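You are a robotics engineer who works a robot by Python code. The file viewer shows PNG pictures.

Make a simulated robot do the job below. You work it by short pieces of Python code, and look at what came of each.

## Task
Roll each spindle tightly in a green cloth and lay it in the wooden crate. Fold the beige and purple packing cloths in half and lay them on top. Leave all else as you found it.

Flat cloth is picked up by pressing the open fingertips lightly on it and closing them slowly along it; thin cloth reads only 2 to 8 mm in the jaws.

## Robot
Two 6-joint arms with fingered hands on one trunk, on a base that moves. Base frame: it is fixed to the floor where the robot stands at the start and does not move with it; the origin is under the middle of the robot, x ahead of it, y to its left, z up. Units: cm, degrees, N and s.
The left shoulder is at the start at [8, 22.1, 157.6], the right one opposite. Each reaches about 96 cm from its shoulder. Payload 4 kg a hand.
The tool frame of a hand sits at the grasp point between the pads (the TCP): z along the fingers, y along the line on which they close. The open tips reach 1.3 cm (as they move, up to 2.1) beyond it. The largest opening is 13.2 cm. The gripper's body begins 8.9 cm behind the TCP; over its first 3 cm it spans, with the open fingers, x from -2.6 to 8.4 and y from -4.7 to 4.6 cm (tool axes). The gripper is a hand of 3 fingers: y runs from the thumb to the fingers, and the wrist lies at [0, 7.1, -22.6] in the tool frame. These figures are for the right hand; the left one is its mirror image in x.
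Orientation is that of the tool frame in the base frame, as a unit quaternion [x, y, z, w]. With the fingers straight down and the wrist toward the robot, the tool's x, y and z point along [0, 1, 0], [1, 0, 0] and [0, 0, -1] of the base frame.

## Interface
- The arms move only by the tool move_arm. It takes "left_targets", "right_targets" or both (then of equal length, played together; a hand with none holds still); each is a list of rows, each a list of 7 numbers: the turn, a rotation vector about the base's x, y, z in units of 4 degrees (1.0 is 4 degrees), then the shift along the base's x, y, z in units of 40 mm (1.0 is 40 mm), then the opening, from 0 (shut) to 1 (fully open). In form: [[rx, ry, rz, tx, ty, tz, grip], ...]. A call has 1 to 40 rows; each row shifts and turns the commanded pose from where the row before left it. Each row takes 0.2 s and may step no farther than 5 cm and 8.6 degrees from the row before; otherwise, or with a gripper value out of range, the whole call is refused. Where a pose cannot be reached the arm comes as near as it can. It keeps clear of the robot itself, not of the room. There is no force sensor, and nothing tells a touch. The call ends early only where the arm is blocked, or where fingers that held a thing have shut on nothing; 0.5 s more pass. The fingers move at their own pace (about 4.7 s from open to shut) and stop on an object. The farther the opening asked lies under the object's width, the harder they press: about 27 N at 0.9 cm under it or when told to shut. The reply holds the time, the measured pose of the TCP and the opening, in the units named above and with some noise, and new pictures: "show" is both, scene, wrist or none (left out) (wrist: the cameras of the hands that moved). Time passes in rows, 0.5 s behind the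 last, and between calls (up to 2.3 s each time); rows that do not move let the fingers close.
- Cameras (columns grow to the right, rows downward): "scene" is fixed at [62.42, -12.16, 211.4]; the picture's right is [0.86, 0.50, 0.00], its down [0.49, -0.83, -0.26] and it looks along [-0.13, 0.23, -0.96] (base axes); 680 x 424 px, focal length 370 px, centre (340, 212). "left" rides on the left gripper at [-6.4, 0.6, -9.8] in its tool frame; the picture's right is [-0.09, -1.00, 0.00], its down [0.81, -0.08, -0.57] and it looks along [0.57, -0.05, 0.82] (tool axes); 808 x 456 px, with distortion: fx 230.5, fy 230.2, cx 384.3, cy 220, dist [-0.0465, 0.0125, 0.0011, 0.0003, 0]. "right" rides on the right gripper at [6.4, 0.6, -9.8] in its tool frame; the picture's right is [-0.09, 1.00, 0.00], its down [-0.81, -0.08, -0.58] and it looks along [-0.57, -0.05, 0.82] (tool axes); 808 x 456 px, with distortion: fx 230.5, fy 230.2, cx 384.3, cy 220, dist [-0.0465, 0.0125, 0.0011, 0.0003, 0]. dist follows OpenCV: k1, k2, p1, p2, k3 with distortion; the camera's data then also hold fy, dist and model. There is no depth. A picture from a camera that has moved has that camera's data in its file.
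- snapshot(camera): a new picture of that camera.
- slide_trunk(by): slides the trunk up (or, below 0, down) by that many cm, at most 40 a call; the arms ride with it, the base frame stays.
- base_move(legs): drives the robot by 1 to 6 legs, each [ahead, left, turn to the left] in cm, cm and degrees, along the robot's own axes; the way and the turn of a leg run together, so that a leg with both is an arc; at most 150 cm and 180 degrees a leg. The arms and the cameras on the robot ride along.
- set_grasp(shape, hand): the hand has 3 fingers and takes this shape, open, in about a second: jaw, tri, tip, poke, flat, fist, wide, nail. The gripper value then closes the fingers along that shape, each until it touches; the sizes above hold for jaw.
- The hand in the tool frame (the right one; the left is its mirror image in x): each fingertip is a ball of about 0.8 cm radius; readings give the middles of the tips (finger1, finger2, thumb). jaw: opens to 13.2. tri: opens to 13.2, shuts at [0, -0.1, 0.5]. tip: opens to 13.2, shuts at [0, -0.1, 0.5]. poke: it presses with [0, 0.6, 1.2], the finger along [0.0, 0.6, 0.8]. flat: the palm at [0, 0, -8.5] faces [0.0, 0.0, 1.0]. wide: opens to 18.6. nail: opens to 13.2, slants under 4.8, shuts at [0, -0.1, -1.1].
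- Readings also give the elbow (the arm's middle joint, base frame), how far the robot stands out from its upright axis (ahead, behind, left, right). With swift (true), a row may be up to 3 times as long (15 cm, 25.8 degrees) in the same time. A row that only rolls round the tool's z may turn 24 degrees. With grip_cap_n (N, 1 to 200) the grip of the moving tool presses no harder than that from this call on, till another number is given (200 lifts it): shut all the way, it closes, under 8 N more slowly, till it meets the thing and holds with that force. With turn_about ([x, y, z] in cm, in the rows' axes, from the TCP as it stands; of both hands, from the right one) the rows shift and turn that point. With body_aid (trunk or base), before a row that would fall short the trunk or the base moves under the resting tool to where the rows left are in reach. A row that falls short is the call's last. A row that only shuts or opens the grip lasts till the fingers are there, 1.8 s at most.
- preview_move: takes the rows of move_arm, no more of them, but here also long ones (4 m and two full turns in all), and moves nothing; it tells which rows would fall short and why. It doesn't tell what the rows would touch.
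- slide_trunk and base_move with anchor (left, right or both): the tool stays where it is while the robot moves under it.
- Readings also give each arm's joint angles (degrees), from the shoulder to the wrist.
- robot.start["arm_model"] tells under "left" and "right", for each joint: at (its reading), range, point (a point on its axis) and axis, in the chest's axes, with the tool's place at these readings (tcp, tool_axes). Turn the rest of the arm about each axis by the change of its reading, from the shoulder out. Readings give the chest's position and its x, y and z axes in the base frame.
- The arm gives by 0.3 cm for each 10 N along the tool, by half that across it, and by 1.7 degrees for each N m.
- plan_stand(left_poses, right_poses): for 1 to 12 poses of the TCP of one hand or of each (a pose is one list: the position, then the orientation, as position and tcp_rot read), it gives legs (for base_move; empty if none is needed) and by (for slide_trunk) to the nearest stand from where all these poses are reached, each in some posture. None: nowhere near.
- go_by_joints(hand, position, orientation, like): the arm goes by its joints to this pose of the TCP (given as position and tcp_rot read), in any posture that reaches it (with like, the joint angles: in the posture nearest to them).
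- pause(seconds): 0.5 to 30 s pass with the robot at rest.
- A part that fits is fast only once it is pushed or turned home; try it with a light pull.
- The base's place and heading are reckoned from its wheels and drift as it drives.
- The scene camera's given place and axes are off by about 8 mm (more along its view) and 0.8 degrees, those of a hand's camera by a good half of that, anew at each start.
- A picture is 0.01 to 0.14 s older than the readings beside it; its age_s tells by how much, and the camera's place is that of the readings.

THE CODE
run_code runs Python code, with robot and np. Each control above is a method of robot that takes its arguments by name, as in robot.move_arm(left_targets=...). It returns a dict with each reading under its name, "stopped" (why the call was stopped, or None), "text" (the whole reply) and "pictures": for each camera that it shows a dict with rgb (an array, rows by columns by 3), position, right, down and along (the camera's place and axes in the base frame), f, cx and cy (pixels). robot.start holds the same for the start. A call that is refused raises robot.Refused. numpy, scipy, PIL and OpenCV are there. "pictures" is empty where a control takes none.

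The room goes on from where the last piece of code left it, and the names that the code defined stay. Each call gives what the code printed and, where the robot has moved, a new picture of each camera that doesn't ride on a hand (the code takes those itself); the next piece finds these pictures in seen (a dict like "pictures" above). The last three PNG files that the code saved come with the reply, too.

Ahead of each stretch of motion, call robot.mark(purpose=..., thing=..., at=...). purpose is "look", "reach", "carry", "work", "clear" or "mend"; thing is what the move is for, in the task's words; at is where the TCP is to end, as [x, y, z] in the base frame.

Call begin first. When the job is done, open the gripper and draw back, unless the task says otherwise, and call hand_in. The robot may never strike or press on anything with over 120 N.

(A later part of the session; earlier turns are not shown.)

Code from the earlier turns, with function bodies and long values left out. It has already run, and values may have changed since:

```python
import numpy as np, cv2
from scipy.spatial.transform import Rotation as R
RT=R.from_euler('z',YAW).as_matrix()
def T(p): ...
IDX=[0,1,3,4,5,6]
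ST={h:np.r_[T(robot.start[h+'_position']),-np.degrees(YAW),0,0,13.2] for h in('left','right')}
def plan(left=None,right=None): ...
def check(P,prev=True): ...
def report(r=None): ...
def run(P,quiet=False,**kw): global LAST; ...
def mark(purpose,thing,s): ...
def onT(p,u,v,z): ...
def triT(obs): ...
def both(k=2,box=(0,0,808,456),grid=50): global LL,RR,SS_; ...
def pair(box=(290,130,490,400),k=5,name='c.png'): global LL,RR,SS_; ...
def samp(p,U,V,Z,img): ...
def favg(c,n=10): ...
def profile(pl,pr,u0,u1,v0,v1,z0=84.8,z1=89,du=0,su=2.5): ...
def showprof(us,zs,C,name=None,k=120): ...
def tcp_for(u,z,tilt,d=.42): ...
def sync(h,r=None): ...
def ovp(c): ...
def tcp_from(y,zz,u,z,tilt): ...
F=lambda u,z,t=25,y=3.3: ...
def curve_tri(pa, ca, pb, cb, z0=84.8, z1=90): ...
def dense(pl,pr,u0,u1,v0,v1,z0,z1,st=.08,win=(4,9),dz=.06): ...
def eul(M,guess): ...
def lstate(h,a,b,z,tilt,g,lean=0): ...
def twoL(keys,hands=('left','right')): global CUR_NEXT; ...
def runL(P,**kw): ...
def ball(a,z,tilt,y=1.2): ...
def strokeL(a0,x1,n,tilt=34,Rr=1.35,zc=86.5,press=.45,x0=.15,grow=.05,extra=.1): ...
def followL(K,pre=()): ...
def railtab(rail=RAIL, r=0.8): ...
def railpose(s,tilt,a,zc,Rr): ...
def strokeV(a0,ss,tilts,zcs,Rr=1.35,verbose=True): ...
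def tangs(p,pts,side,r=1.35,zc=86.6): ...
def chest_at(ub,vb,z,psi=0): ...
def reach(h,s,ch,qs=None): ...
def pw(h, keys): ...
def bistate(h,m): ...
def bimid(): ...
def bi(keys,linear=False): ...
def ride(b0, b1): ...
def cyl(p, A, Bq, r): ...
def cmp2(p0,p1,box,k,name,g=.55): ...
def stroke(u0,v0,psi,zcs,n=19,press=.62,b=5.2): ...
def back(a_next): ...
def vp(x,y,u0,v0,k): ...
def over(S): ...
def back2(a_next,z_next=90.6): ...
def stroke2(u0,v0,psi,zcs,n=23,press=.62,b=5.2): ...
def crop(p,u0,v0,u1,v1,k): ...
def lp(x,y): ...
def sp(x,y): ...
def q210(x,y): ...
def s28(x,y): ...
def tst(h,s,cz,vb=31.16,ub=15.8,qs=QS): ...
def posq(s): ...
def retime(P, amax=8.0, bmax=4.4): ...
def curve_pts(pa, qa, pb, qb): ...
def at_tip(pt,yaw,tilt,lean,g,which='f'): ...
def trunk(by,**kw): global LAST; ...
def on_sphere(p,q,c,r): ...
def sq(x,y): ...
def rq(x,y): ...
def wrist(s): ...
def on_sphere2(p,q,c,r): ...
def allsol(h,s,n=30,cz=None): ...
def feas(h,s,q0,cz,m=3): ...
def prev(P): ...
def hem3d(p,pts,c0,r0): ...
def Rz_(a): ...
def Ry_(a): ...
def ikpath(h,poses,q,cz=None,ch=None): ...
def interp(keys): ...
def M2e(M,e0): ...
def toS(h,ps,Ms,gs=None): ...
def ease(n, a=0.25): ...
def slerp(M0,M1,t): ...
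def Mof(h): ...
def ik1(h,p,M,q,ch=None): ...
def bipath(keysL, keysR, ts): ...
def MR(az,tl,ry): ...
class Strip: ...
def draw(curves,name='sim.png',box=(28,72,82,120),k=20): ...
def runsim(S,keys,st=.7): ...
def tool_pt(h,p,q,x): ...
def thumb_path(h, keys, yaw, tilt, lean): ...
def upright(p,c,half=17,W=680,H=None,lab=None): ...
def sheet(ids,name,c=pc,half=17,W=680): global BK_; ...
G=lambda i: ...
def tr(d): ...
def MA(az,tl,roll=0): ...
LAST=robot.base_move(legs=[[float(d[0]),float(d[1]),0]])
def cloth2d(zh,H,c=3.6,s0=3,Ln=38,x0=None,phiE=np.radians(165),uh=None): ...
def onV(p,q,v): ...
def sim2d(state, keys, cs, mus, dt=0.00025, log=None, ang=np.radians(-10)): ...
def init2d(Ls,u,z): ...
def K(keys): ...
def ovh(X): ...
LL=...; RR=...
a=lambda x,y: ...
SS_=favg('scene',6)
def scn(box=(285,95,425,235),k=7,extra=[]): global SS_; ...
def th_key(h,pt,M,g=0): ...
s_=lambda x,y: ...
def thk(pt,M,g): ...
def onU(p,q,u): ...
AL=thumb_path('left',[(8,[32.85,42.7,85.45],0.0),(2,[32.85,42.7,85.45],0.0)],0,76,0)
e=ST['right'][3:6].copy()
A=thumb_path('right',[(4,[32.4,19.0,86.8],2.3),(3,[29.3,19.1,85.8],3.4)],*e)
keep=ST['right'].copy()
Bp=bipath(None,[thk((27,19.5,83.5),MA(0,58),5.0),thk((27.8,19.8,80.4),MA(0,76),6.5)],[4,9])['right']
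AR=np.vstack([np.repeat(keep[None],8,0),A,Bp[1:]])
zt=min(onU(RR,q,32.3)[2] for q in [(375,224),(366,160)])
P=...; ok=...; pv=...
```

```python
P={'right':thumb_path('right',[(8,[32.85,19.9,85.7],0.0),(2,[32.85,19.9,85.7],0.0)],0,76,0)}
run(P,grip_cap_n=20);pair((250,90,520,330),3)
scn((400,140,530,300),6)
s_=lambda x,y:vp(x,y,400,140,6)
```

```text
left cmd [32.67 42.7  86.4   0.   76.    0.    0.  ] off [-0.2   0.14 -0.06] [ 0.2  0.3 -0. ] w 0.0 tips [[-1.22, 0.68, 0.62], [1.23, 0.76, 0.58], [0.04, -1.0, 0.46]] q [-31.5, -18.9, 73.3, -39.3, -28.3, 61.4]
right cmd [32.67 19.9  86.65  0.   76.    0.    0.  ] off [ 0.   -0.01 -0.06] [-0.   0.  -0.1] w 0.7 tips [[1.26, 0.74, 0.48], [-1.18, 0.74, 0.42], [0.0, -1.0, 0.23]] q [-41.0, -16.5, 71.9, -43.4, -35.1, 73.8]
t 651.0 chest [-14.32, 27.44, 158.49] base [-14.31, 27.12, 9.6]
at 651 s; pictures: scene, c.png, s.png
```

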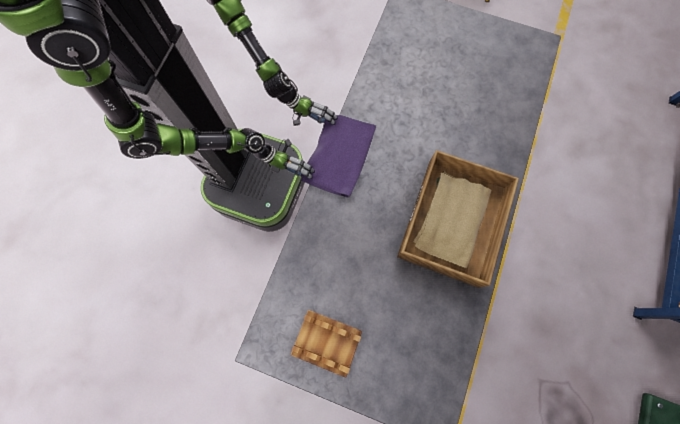

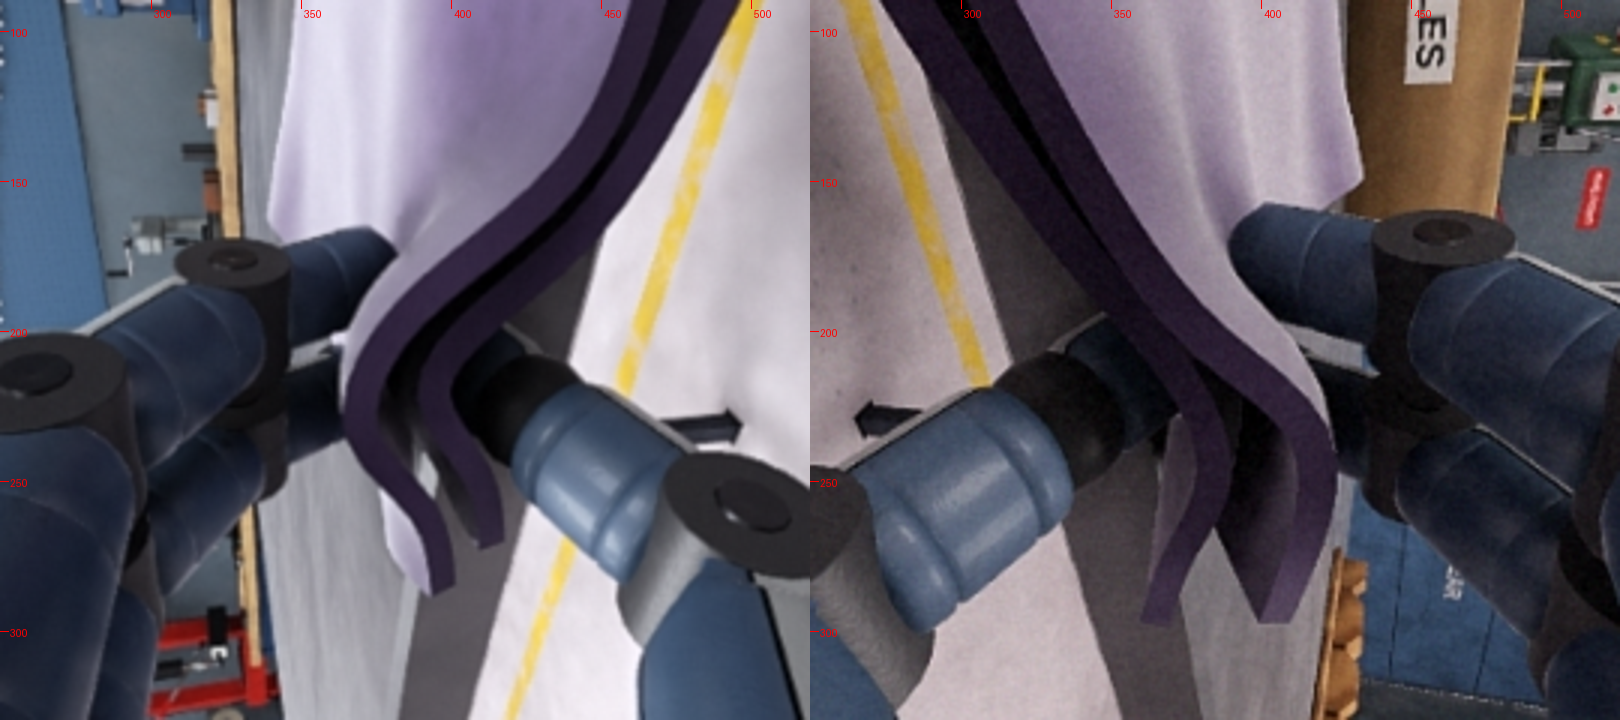

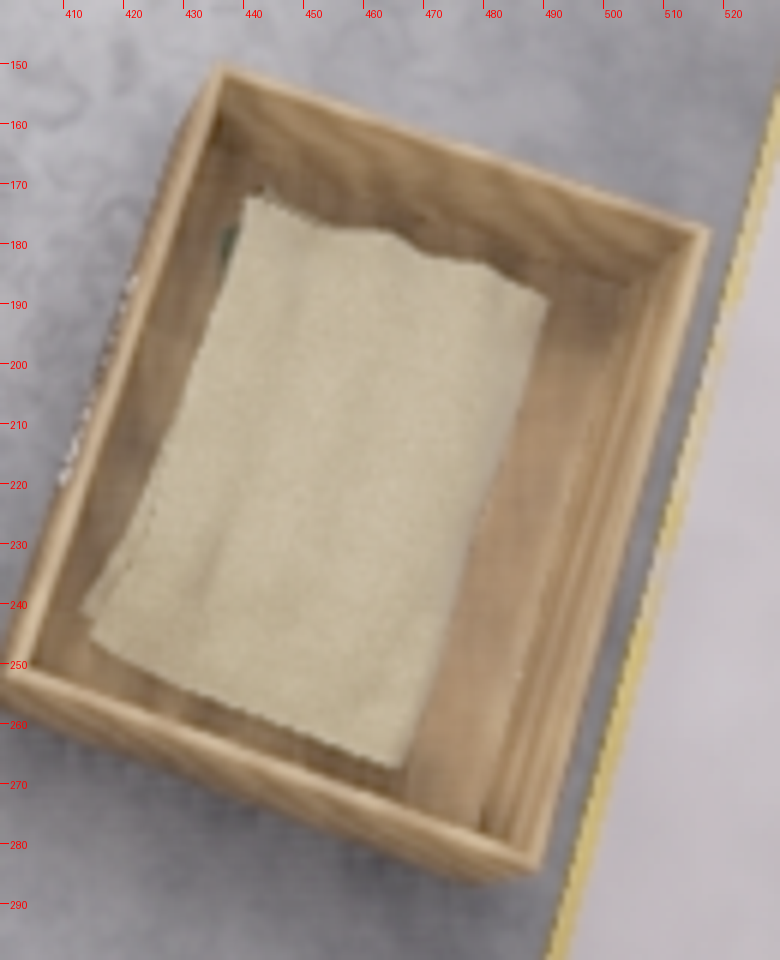

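```python
path=[(34.5,91),(41,99.5),(47.5,107.5),(52,116)]
Ms=[MA(0,74),MA(0,72),MA(0,72),MA(0,72)]
P=bipath([((u,42.7,z),m,0) for (u,z),m in zip(path,Ms)],[((u,19.9,z),m,0) for (u,z),m in zip(path,Ms)],[4,9,14,20])
ok=check(P,False);pv=prev(P);print(pv)
ch=chest_at(15.4,20,158.5)
for h,v in (('left',33.6),('right',10.8)):
    q=np.array(LAST[h+'_joint angles'],float);q[IDX]=[-20,-5,100,-10,-60,10]
    for u,z,t in [(77,116,72),(90,113.5,72),(92.5,106,66),(88.3,102.5,58),(84,99.3,49),(80.2,96.1,42)]:
        q,e=ik1(h,(u,v,z),MA(0,t),q,ch);print(h,u,q[IDX].round(),round(e,2))
if ok and 'every row' in pv[0]:
    mark('carry','purple packing cloth, folded',[80.2,10.8,96.1])
    run(P);scn((290,80,450,260),5);pair((150,0,650,400),2)
```

```text
left 20 rows, max turn 0.6, max shift 2.7
left ik err max 0.00 at 0 min [-31. -21.  73. -39. -80.  13.] max [-15.  -1. 112.  -7. -28.  61.] step [2. 2. 4. 4. 4. 5.] end [-15.  -1. 112.  -7. -80.  13.]
right 20 rows, max turn 0.6, max shift 2.8
right ik err max 0.00 at 19 min [-40. -19.  72. -43. -81.  19.] max [-19.  -0. 111. -10. -35.  72.] step [2. 2. 4. 4. 4. 6.] end [-19.  -0. 111. -10. -81.  19.]
['every row is in reach']
left 77 [-14.  -2. 113.  -7. -80.  13.] 0.0
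left 90 [-10.  16.  86.  -6. -71.  10.] 0.0
left 92.5 [ -9.  23.  66.  -4. -64.  10.] 0.0
left 88.3 [-10.  20.  69.  -3. -72.  10.] 0.0
left 84 [-10.  18.  70.  -2. -80.  10.] 0.0
left 80.2 [-10.  16.  70.  -0. -84.  10.] 0.0
right 77 [-20.  -0. 111. -11. -81.  19.] 0.0
right 90 [-15.  18.  83.  -8. -71.  16.] 0.0
right 92.5 [-14.  25.  64.  -7. -64.  16.] 0.0
right 88.3 [-15.  22.  67.  -5. -71.  15.] 0.0
right 84 [-15.  20.  68.  -2. -79.  15.] 0.0
right 80.2 [-15.  18.  67.  -0. -83.  15.] 0.0
left cmd [ 52.   42.7 116.    0.   72.    0.    0. ] off [ 0.09  0.18 -0.1 ] [0.2 0.1 0. ] w 0.0 tips [[-1.22, 0.68, 0.62], [1.23, 0.76, 0.58], [0.04, -1.0, 0.46]] q [-14.8, -1.7, 112.9, -7.7, -80.1, 13.2]
right cmd [ 52.   19.9 116.    0.   72.    0.    0. ] off [-0.03  0.06 -0.1 ] [-0.2 -0.   0.1] w 0.7 tips [[1.26, 0.74, 0.48], [-1.18, 0.74, 0.42], [0.0, -1.0, 0.23]] q [-19.6, -1.0, 112.1, -10.9, -80.8, 19.1]
t 656.1 chest [-14.06, 27.47, 158.49] base [-14.31, 27.12, 9.6]
at 656 s; pictures: scene, s.png, c.png
```

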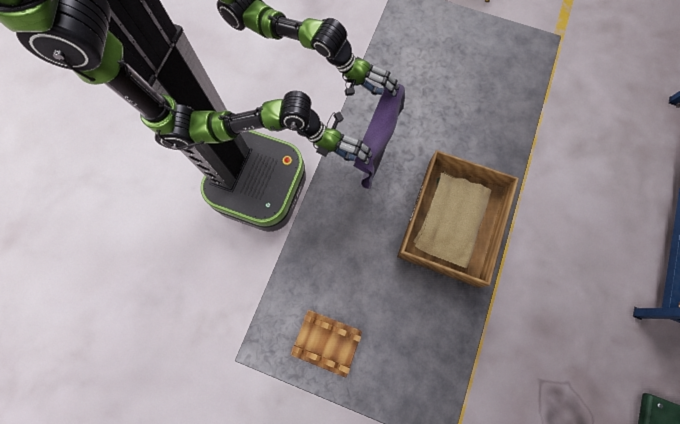

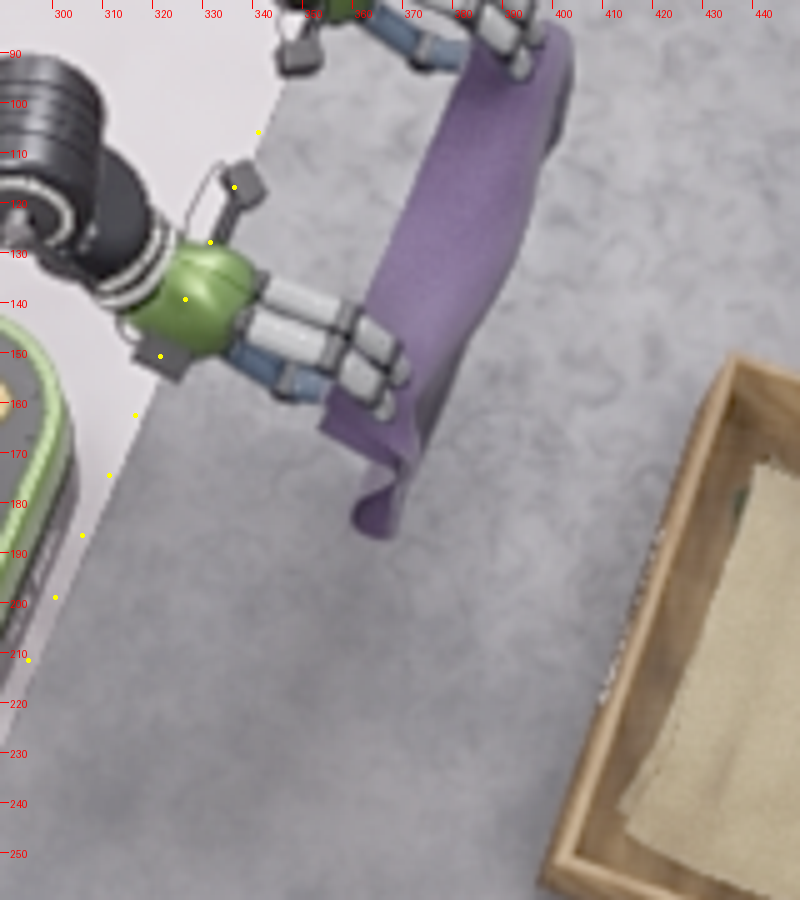

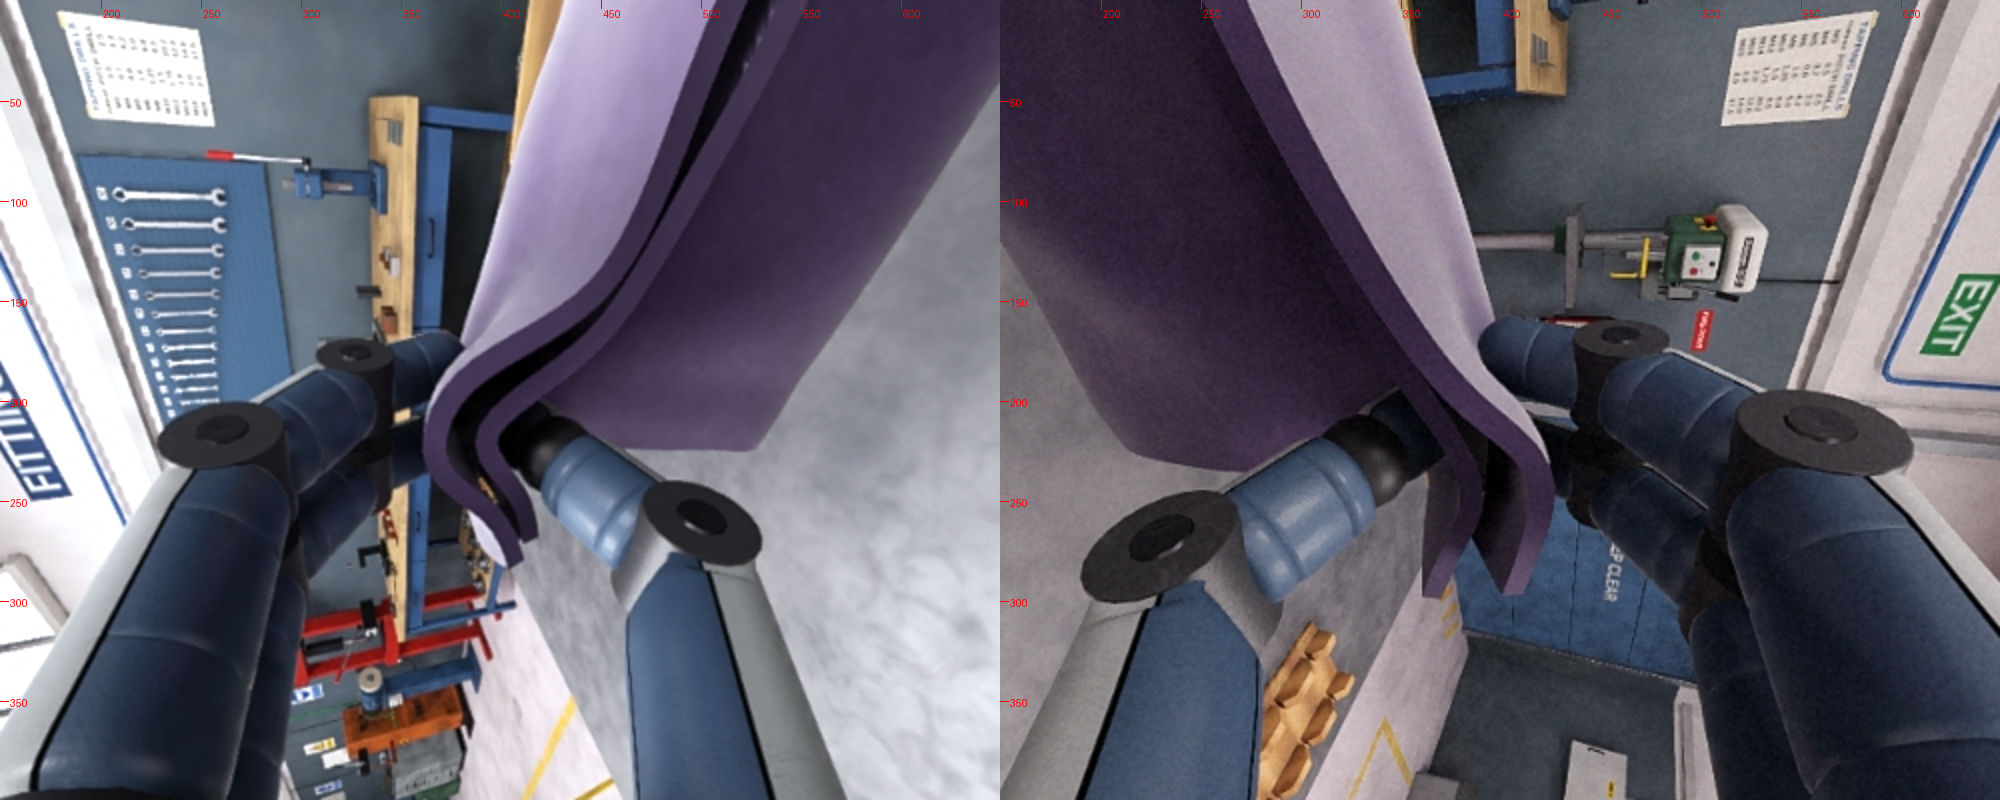

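```python
print('fold R',onV(RR,(215,224),16.3).round(1),'fold L',onV(LL,(528,224),45.9).round(1))
b=T(np.r_[LAST['robot x, y, heading'][:2],0]);d=np.array([15.4,20.3,0])-b
psi=np.radians(LAST['robot x, y, heading'][2])-np.arctan2(RT[1,0],RT[0,0]);print(np.degrees(psi))
dl=R.from_euler('z',-psi).apply(d)
LAST=robot.base_move(legs=[[float(dl[0]),float(dl[1]),0]])
sync('left');sync('right');report()
print(T(np.r_[LAST['robot x, y, heading'][:2],0]))
pts=[]
for h in ('left','right'):
    M=Mof(h)
    for t in LAST[h+'_fingertips'][:2]: pts.append((ST[h][:3]+M@t).tolist())
scn((390,120,550,300),6,pts);both(2)
```

```text
fold R [ 52.9  16.3 101.6] fold L [ 52.7  45.9 103.2]
0.7500000000000011
left cmd [ 77.44  34.65 115.98  -0.08  71.9    0.33   0.  ] off [0. 0. 0.] [0. 0. 0.] w 0.0 tips [[-1.22, 0.68, 0.62], [1.23, 0.76, 0.58], [0.04, -1.0, 0.46]] q [-14.8, -1.8, 113.0, -7.7, -80.2, 13.2]
right cmd [ 77.5   11.77 116.     0.21  72.04   0.24   0.  ] off [-0.  0.  0.] [-0. -0.  0.] w 0.7 tips [[1.26, 0.74, 0.48], [-1.18, 0.74, 0.42], [0.0, -1.0, 0.23]] q [-19.6, -1.0, 112.2, -10.9, -80.9, 19.2]
t 659.4 chest [12.4, 22.98, 158.49] base [12.33, 22.93, 9.7]
[15.71094372 20.76005895  0.        ]
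at 660 s; pictures: scene, s.png, r.png, l.png
```

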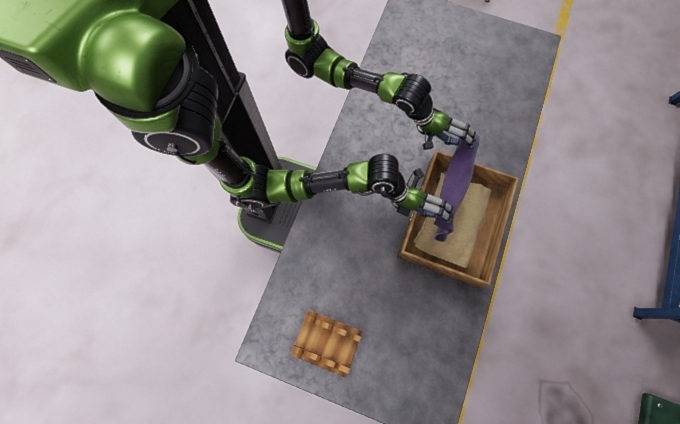

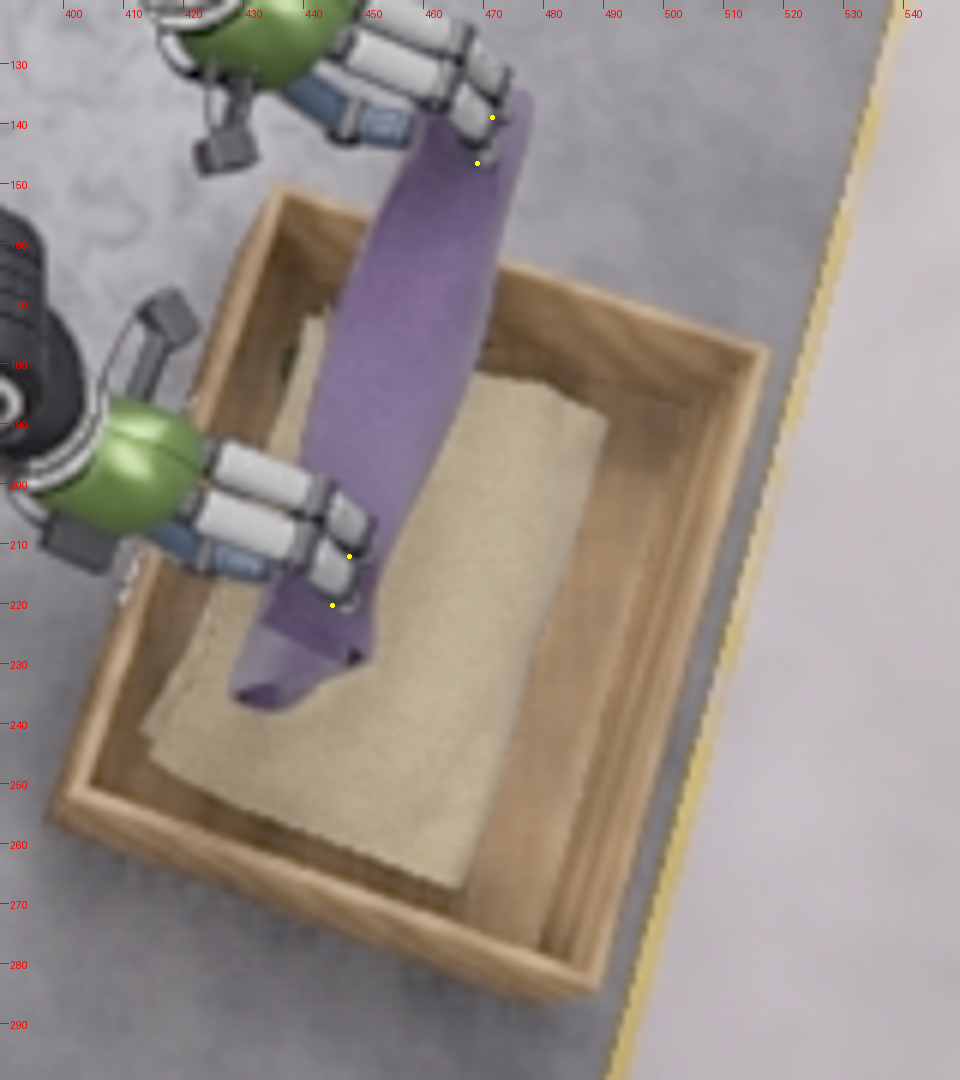

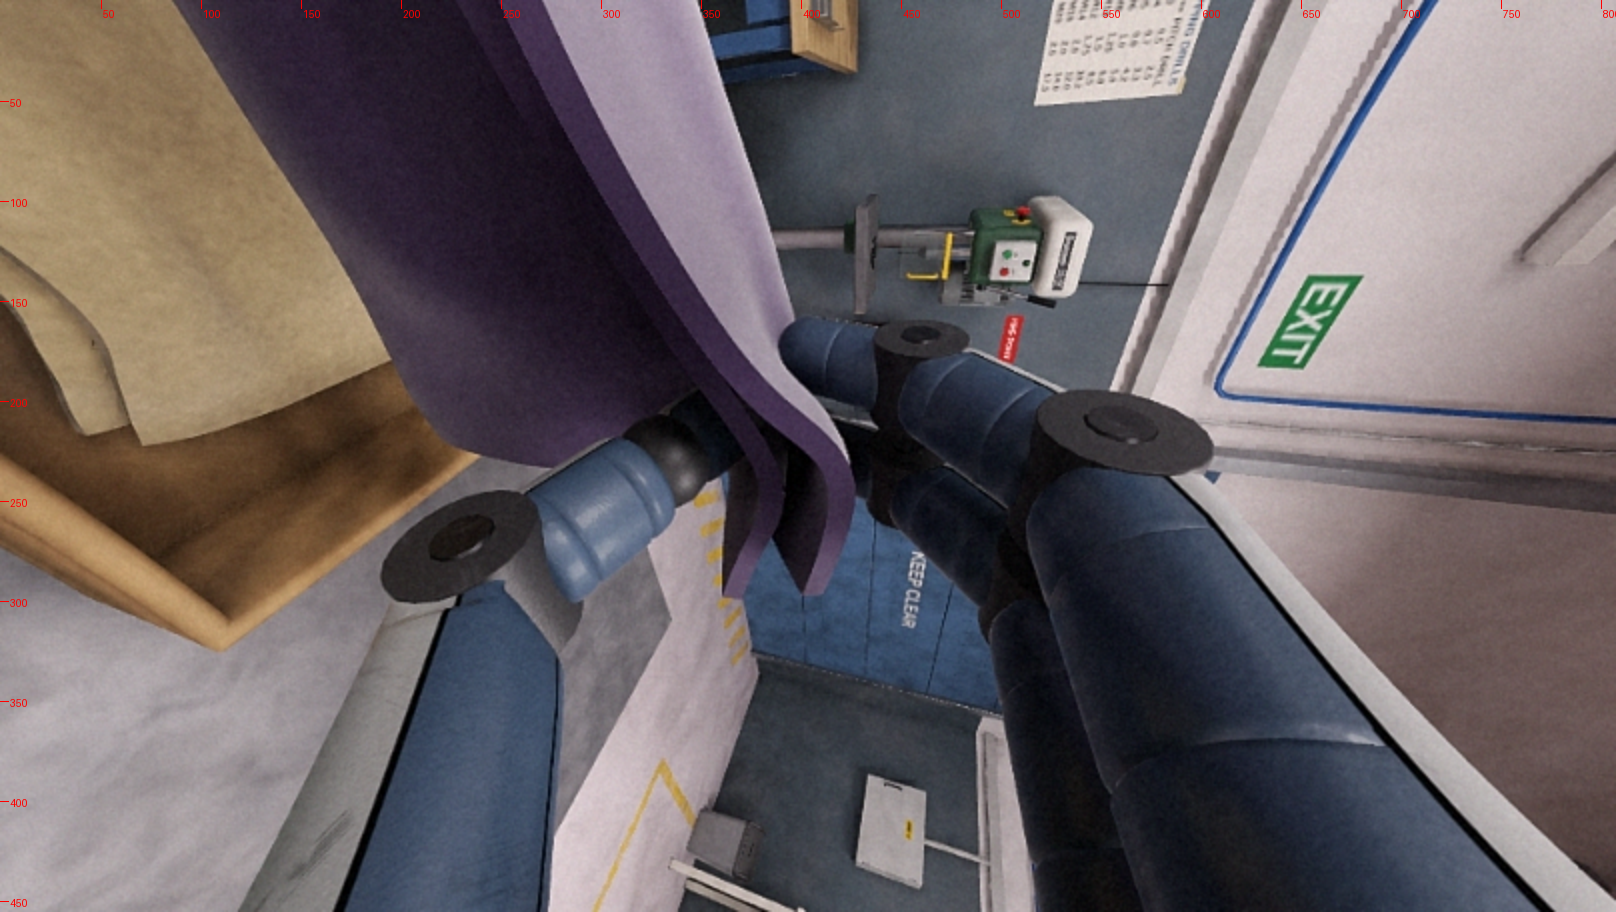

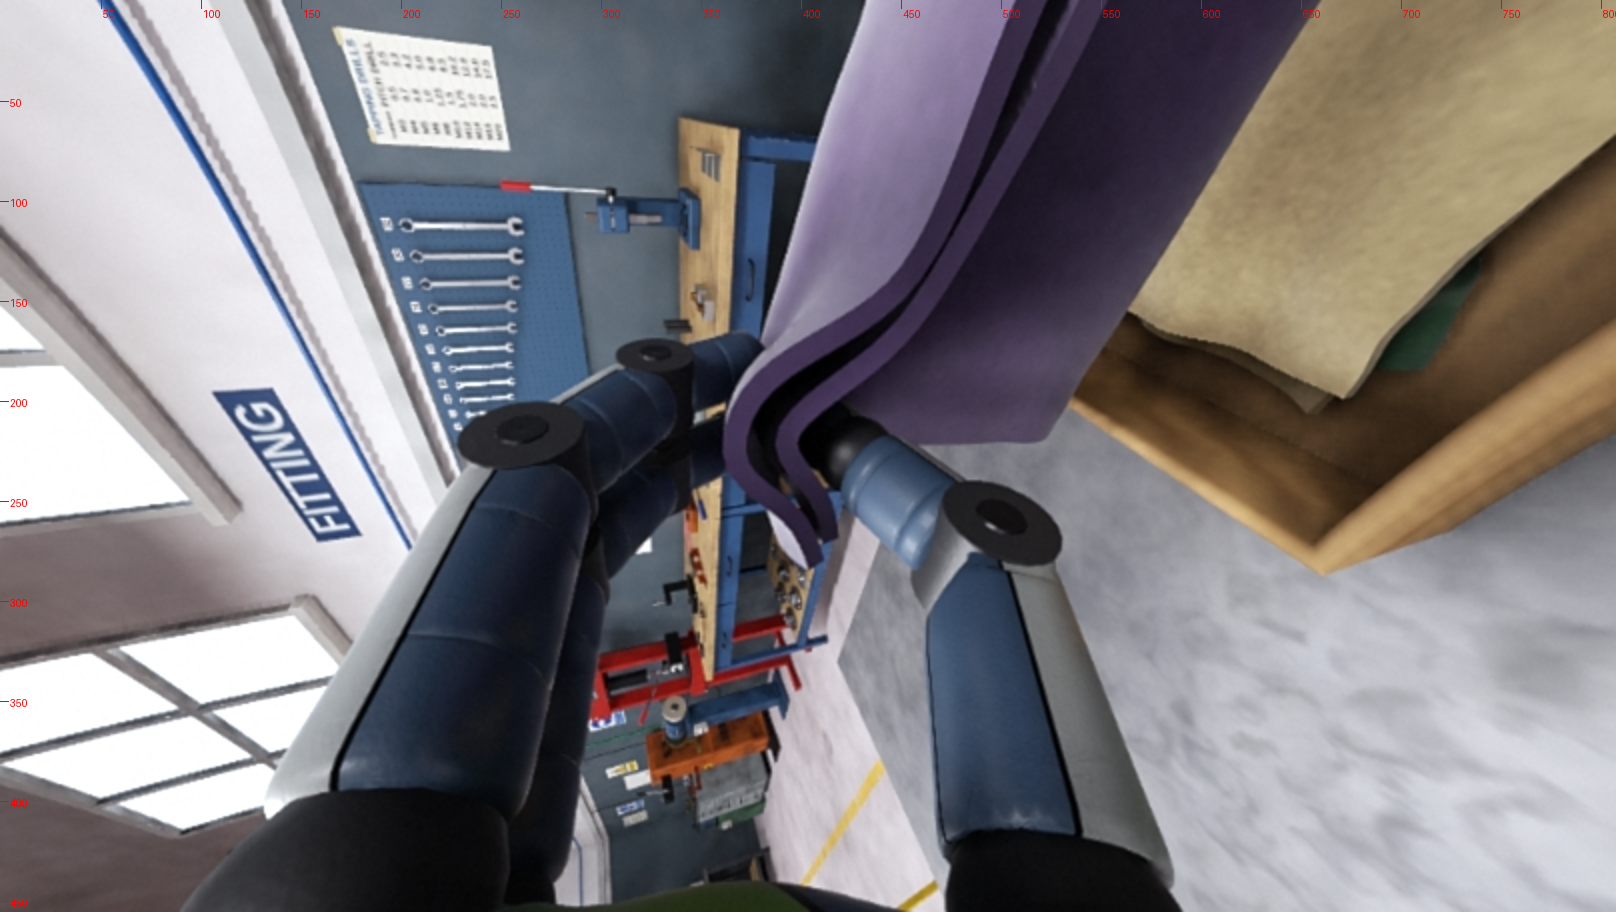

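```python
print('rim R outer/inner',onT(RR,112,325,94.8).round(1),onT(RR,112,312,94.8).round(1),'L',onT(LL,662,286,94.8).round(1),onT(LL,660,273,94.8).round(1))
s_=lambda x,y:vp(x,y,390,120,6)
print('scene rim',onT(SS_,*s_(68,797),94.8).round(1),onT(SS_,*s_(283,186),94.8).round(1),onT(SS_,*s_(768,350),94.8).round(1),onT(SS_,*s_(598,988),94.8).round(1))
print('beige near R',triT([(RR,71,222),(SS_,*s_(150,760))]),'near L',triT([(LL,672,199),(SS_,*s_(306,318))]))
for z in (89,90,91): print(z,'far',onT(SS_,*s_(462,886),z).round(1),onT(SS_,*s_(607,420),z).round(1))
print('fold',onV(RR,(213,220),8.2).round(1),onV(LL,(522,220),37.8).round(1),triT([(RR,213,220),(SS_,*s_(235,700))]))
```

```text
rim R outer/inner [71.8  2.5 94.8] [72.3  3.4 94.8] L [71.8 39.9 94.8] [72.5 39.2 94.8]
scene rim [72.2  2.8 94.8] [72.4 40.4 94.8] [100.6  40.8  94.8] [101.    3.3  94.8]
beige near R (array([76.4 ,  8.06, 86.95]), [0.29, 0.29]) near L (array([76.51, 35.54, 89.62]), [0.17, 0.17])
89 far [94.6  7.2 89. ] [94.9 36.2 89. ]
90 far [94.3  7.  90. ] [94.6 35.8 90. ]
91 far [94.   6.7 91. ] [94.4 35.3 91. ]
fold [ 78.9   8.2 101.2] [ 79.   37.8 103.1] (array([ 77.84,   8.92, 102.73]), [0.22, 0.22])
at 660 s; pictures: none, as the robot has not moved
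```

```python
path=[(89.5,113.3,72),(92.5,104.6,66),(88.6,101.4,58),(84.3,98.4,49),(80.4,96.0,42)]
P=bipath([((u,33.0,z),MA(0,t),0) for u,z,t in path],[((u,10.2,z),MA(0,t),0) for u,z,t in path],[7,14,18,22,27])
ok=check(P,False);pv=prev(P);print(pv)
if ok and 'every row' in pv[0]:
    run(P);scn((390,120,550,300),6);both(2)
```

```text
left 27 rows, max turn 2.5, max shift 2.4
left ik err max 0.00 at 26 min [-15.  -1.  62.  -7. -84.  12.] max [-12.  24. 112.  -0. -61.  13.] step [0. 3. 5. 1. 3. 0.] end [-13.  17.  68.  -0. -84.  12.]
right 27 rows, max turn 2.5, max shift 2.3
right ik err max 0.00 at 26 min [-19.  -1.  63. -11. -84.  14.] max [-11.  23. 111.  -0. -62.  19.] step [1. 3. 4. 1. 3. 1.] end [-13.  16.  69.  -0. -84.  14.]
['every row is in reach']
left cmd [80.4 33.  96.  -0.  42.  -0.   0. ] off [ 0.1  -0.03 -0.09] [ 0.2  0.2 -0. ] w 0.0 tips [[-1.21, 0.63, 0.6], [1.21, 0.76, 0.62], [0.0, -1.05, 0.58]] q [-13.1, 16.7, 69.5, -0.5, -84.3, 12.1]
right cmd [80.4 10.2 96.  -0.  42.  -0.   0. ] off [ 0.08  0.   -0.12] [-0.2  0.  -0. ] w 0.7 tips [[1.17, 0.75, 0.39], [-1.15, 0.64, 0.27], [0.0, -1.0, 0.23]] q [-12.8, 15.7, 70.8, -0.6, -84.5, 14.0]
t 667.1 chest [12.67, 22.98, 158.49] base [12.32, 22.94, 9.7]
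at 667 s; pictures: scene, s.png, r.png, l.png
```

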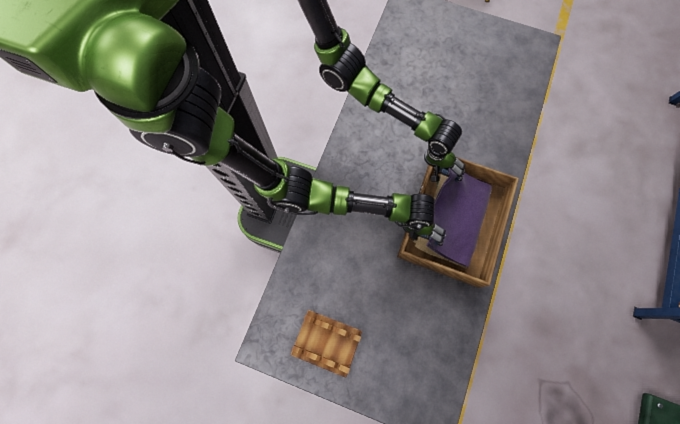

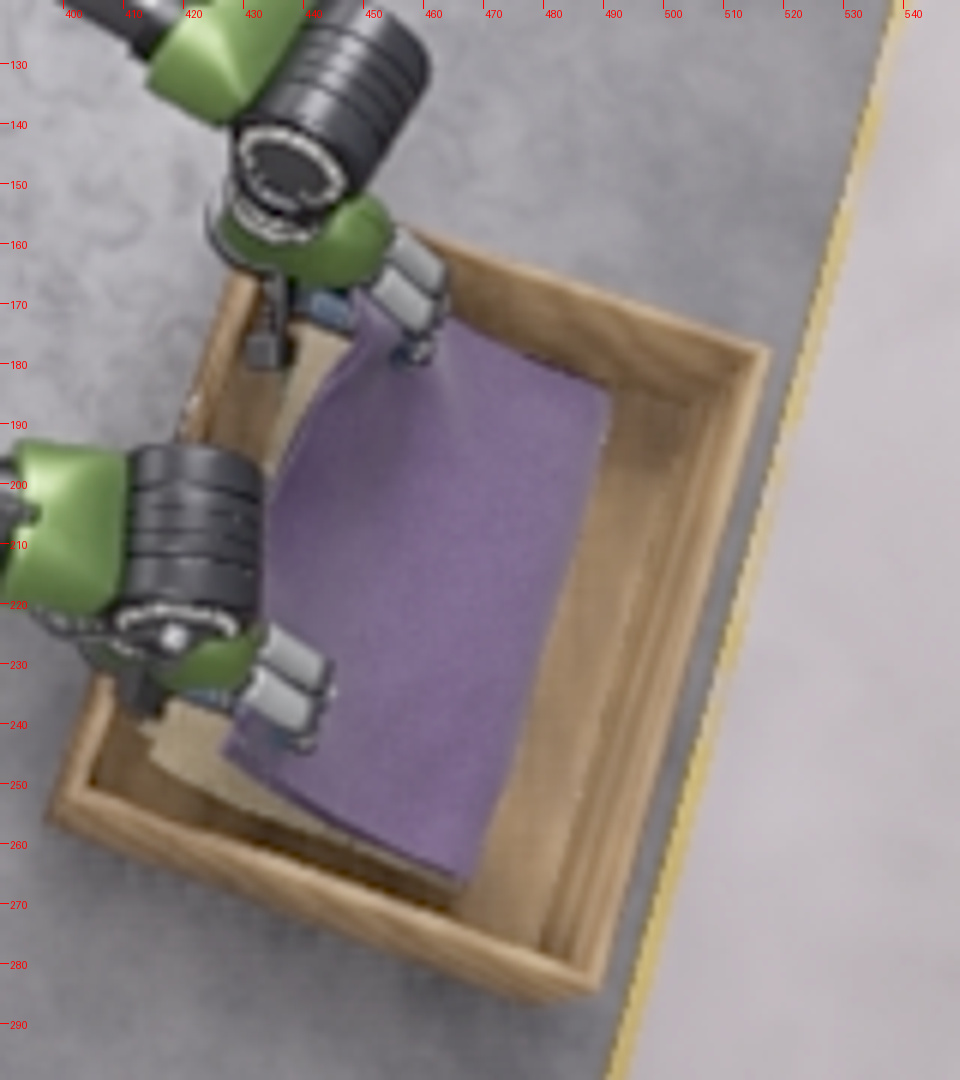

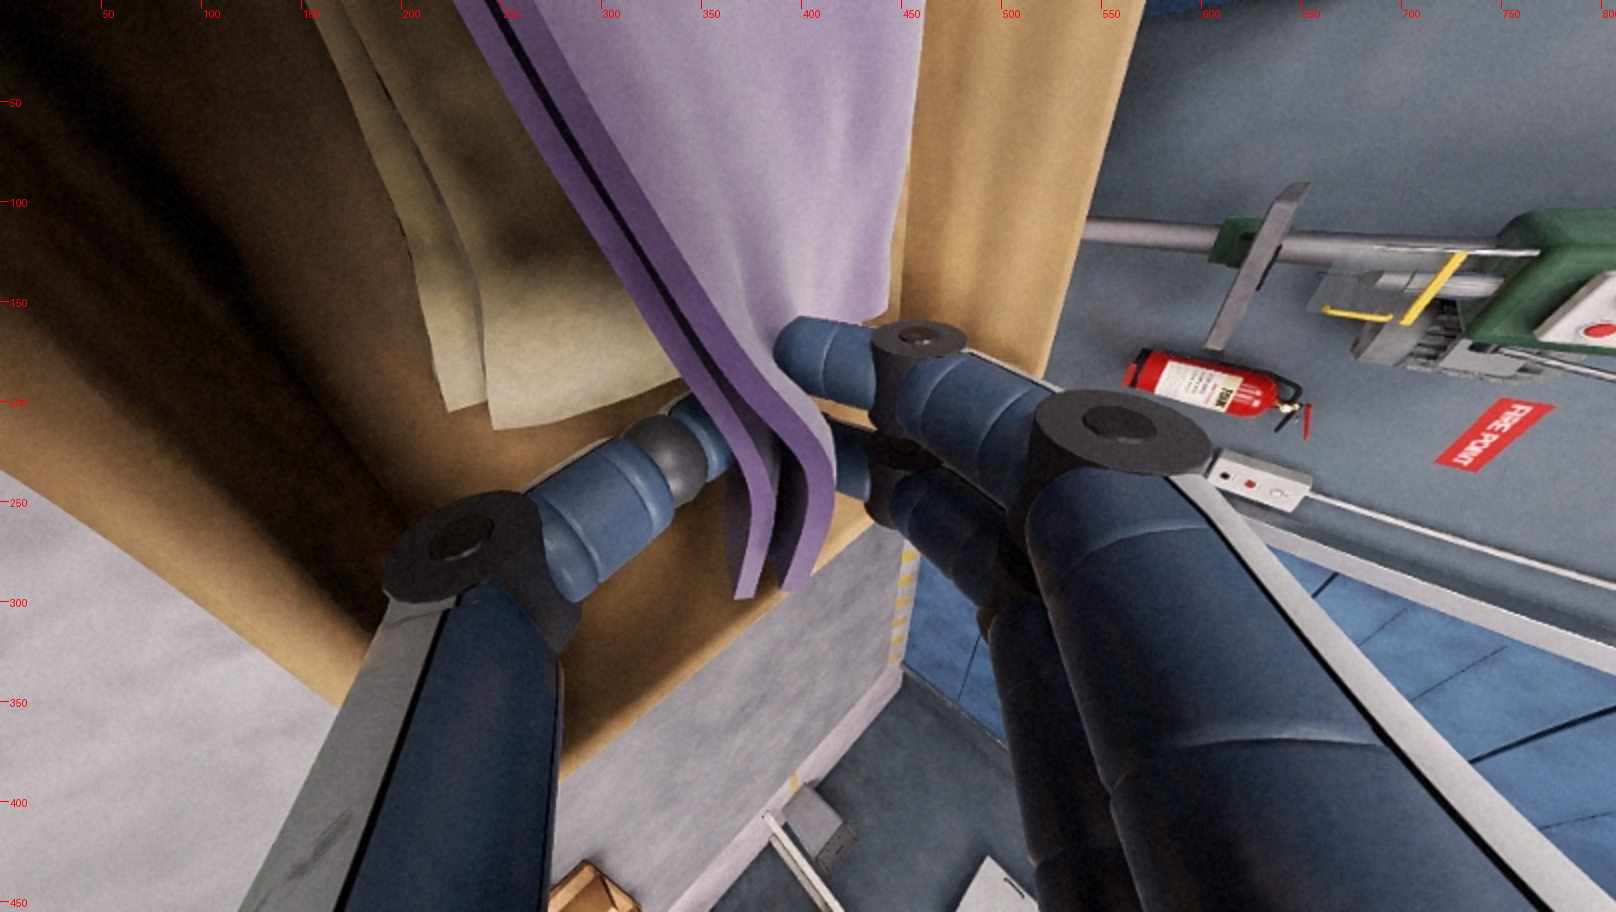

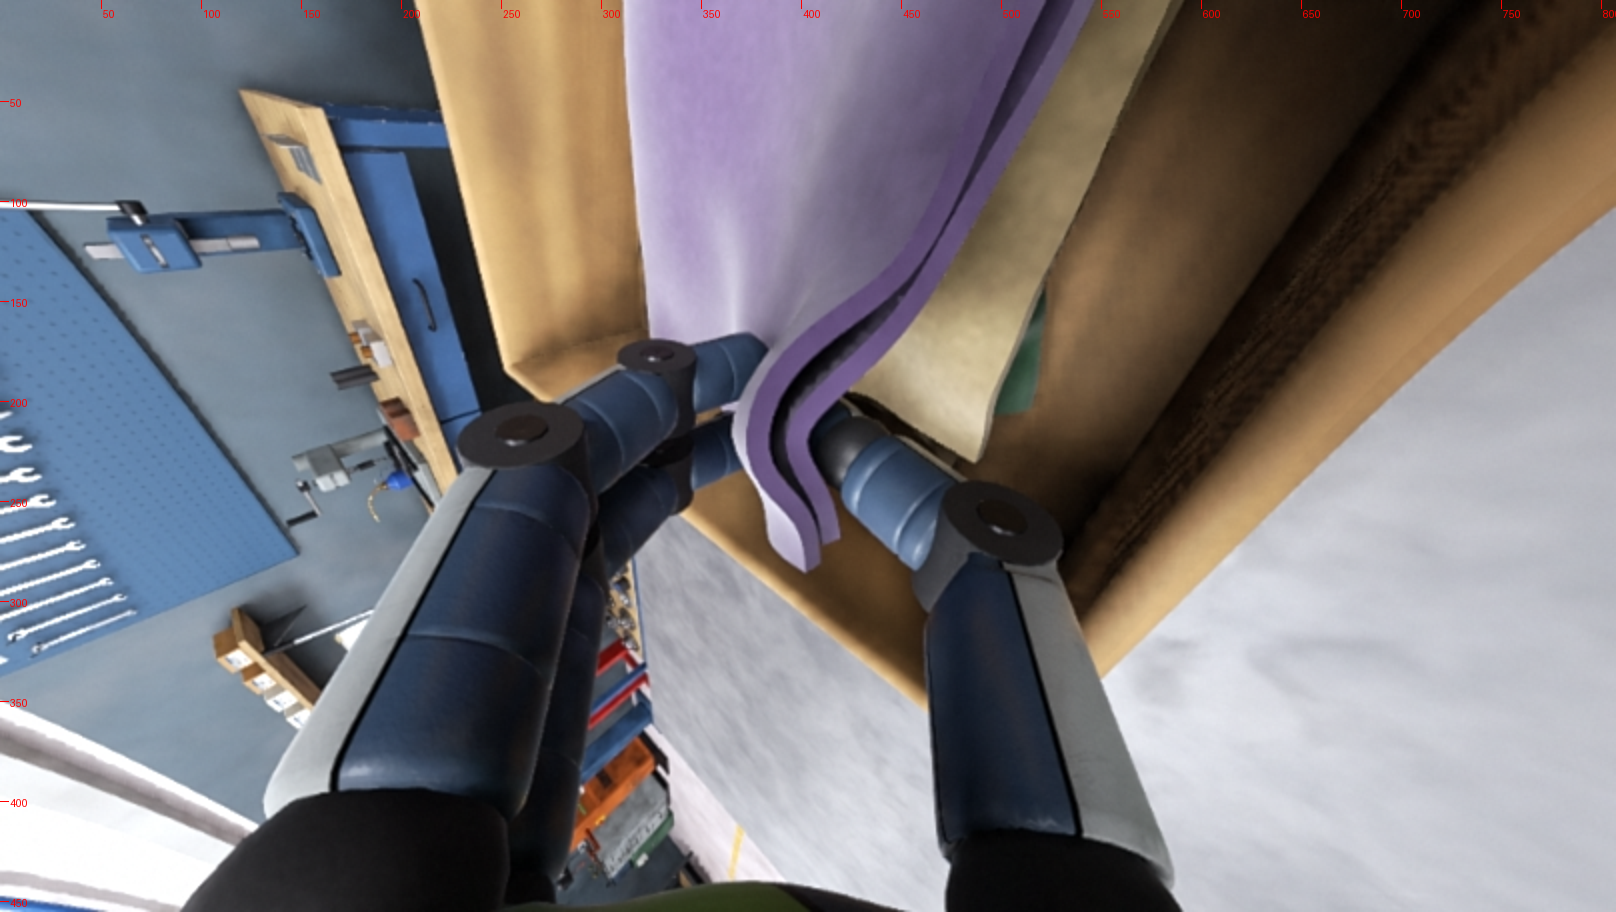

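```python
P={}
for h in ('left','right'):
    t=ST[h][:3]+Mof(h)@[0,-.88,.4]
    P[h]=thumb_path(h,[(4,t+[0,0,.2],2.4),(3,t+[-2.2,0,1.6],2.9),(4,t+[-6.6,0,2.4],3.8),(3,t+[-10,0,6.5],5.2),(7,t+[-21,0,13],8.5)],0,42,0)
ok=check(P,False);pv=prev(P);print(pv)
if ok and 'every row' in pv[0]:
    mark('clear','purple packing cloth',P['right'][-1])
    run(P);scn((390,120,550,300),6);both(2)
```

```text
left 21 rows, max turn 0.0, max shift 2.0
left ik err max 0.16 at 21 min [ -20.   -7.   69.   -1. -115.   12.] max [-13.  18. 125.  -0. -84.  18.] step [1. 2. 5. 0. 3. 1.] end [ -20.   -7.  125.   -1. -115.   18.]
right 21 rows, max turn 0.0, max shift 2.0
right ik err max 0.17 at 21 min [ -21.   -8.   70.   -1. -115.   14.] max [-12.  17. 125.  -0. -84.  21.] step [1. 2. 4. 0. 3. 1.] end [ -21.   -8.  125.   -1. -115.   21.]
['every row is in reach']
left cmd [ 62.56  33.   111.84   0.    42.     0.     8.5 ] off [ 0.18 -0.06 -0.19] [-0.2 -0.3  0. ] w 8.46 tips [[-1.22, 5.08, 0.62], [1.16, 4.97, 0.49], [0.05, -5.07, 0.4]] q [-19.9, -7.5, 124.8, -0.7, -115.0, 18.5]
right cmd [ 62.56  10.2  111.84   0.    42.     0.     8.5 ] off [ 0.18 -0.03 -0.2 ] [ 0.1 -0.4 -0.1] w 8.54 tips [[1.23, 4.97, 0.53], [-1.17, 4.97, 0.47], [0.01, -5.08, 0.38]] q [-20.6, -8.0, 125.3, -0.9, -115.0, 21.3]
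t 672.1 chest [12.5, 22.95, 158.49] base [12.32, 22.94, 9.7]
at 672 s; pictures: scene, s.png, r.png, l.png
```

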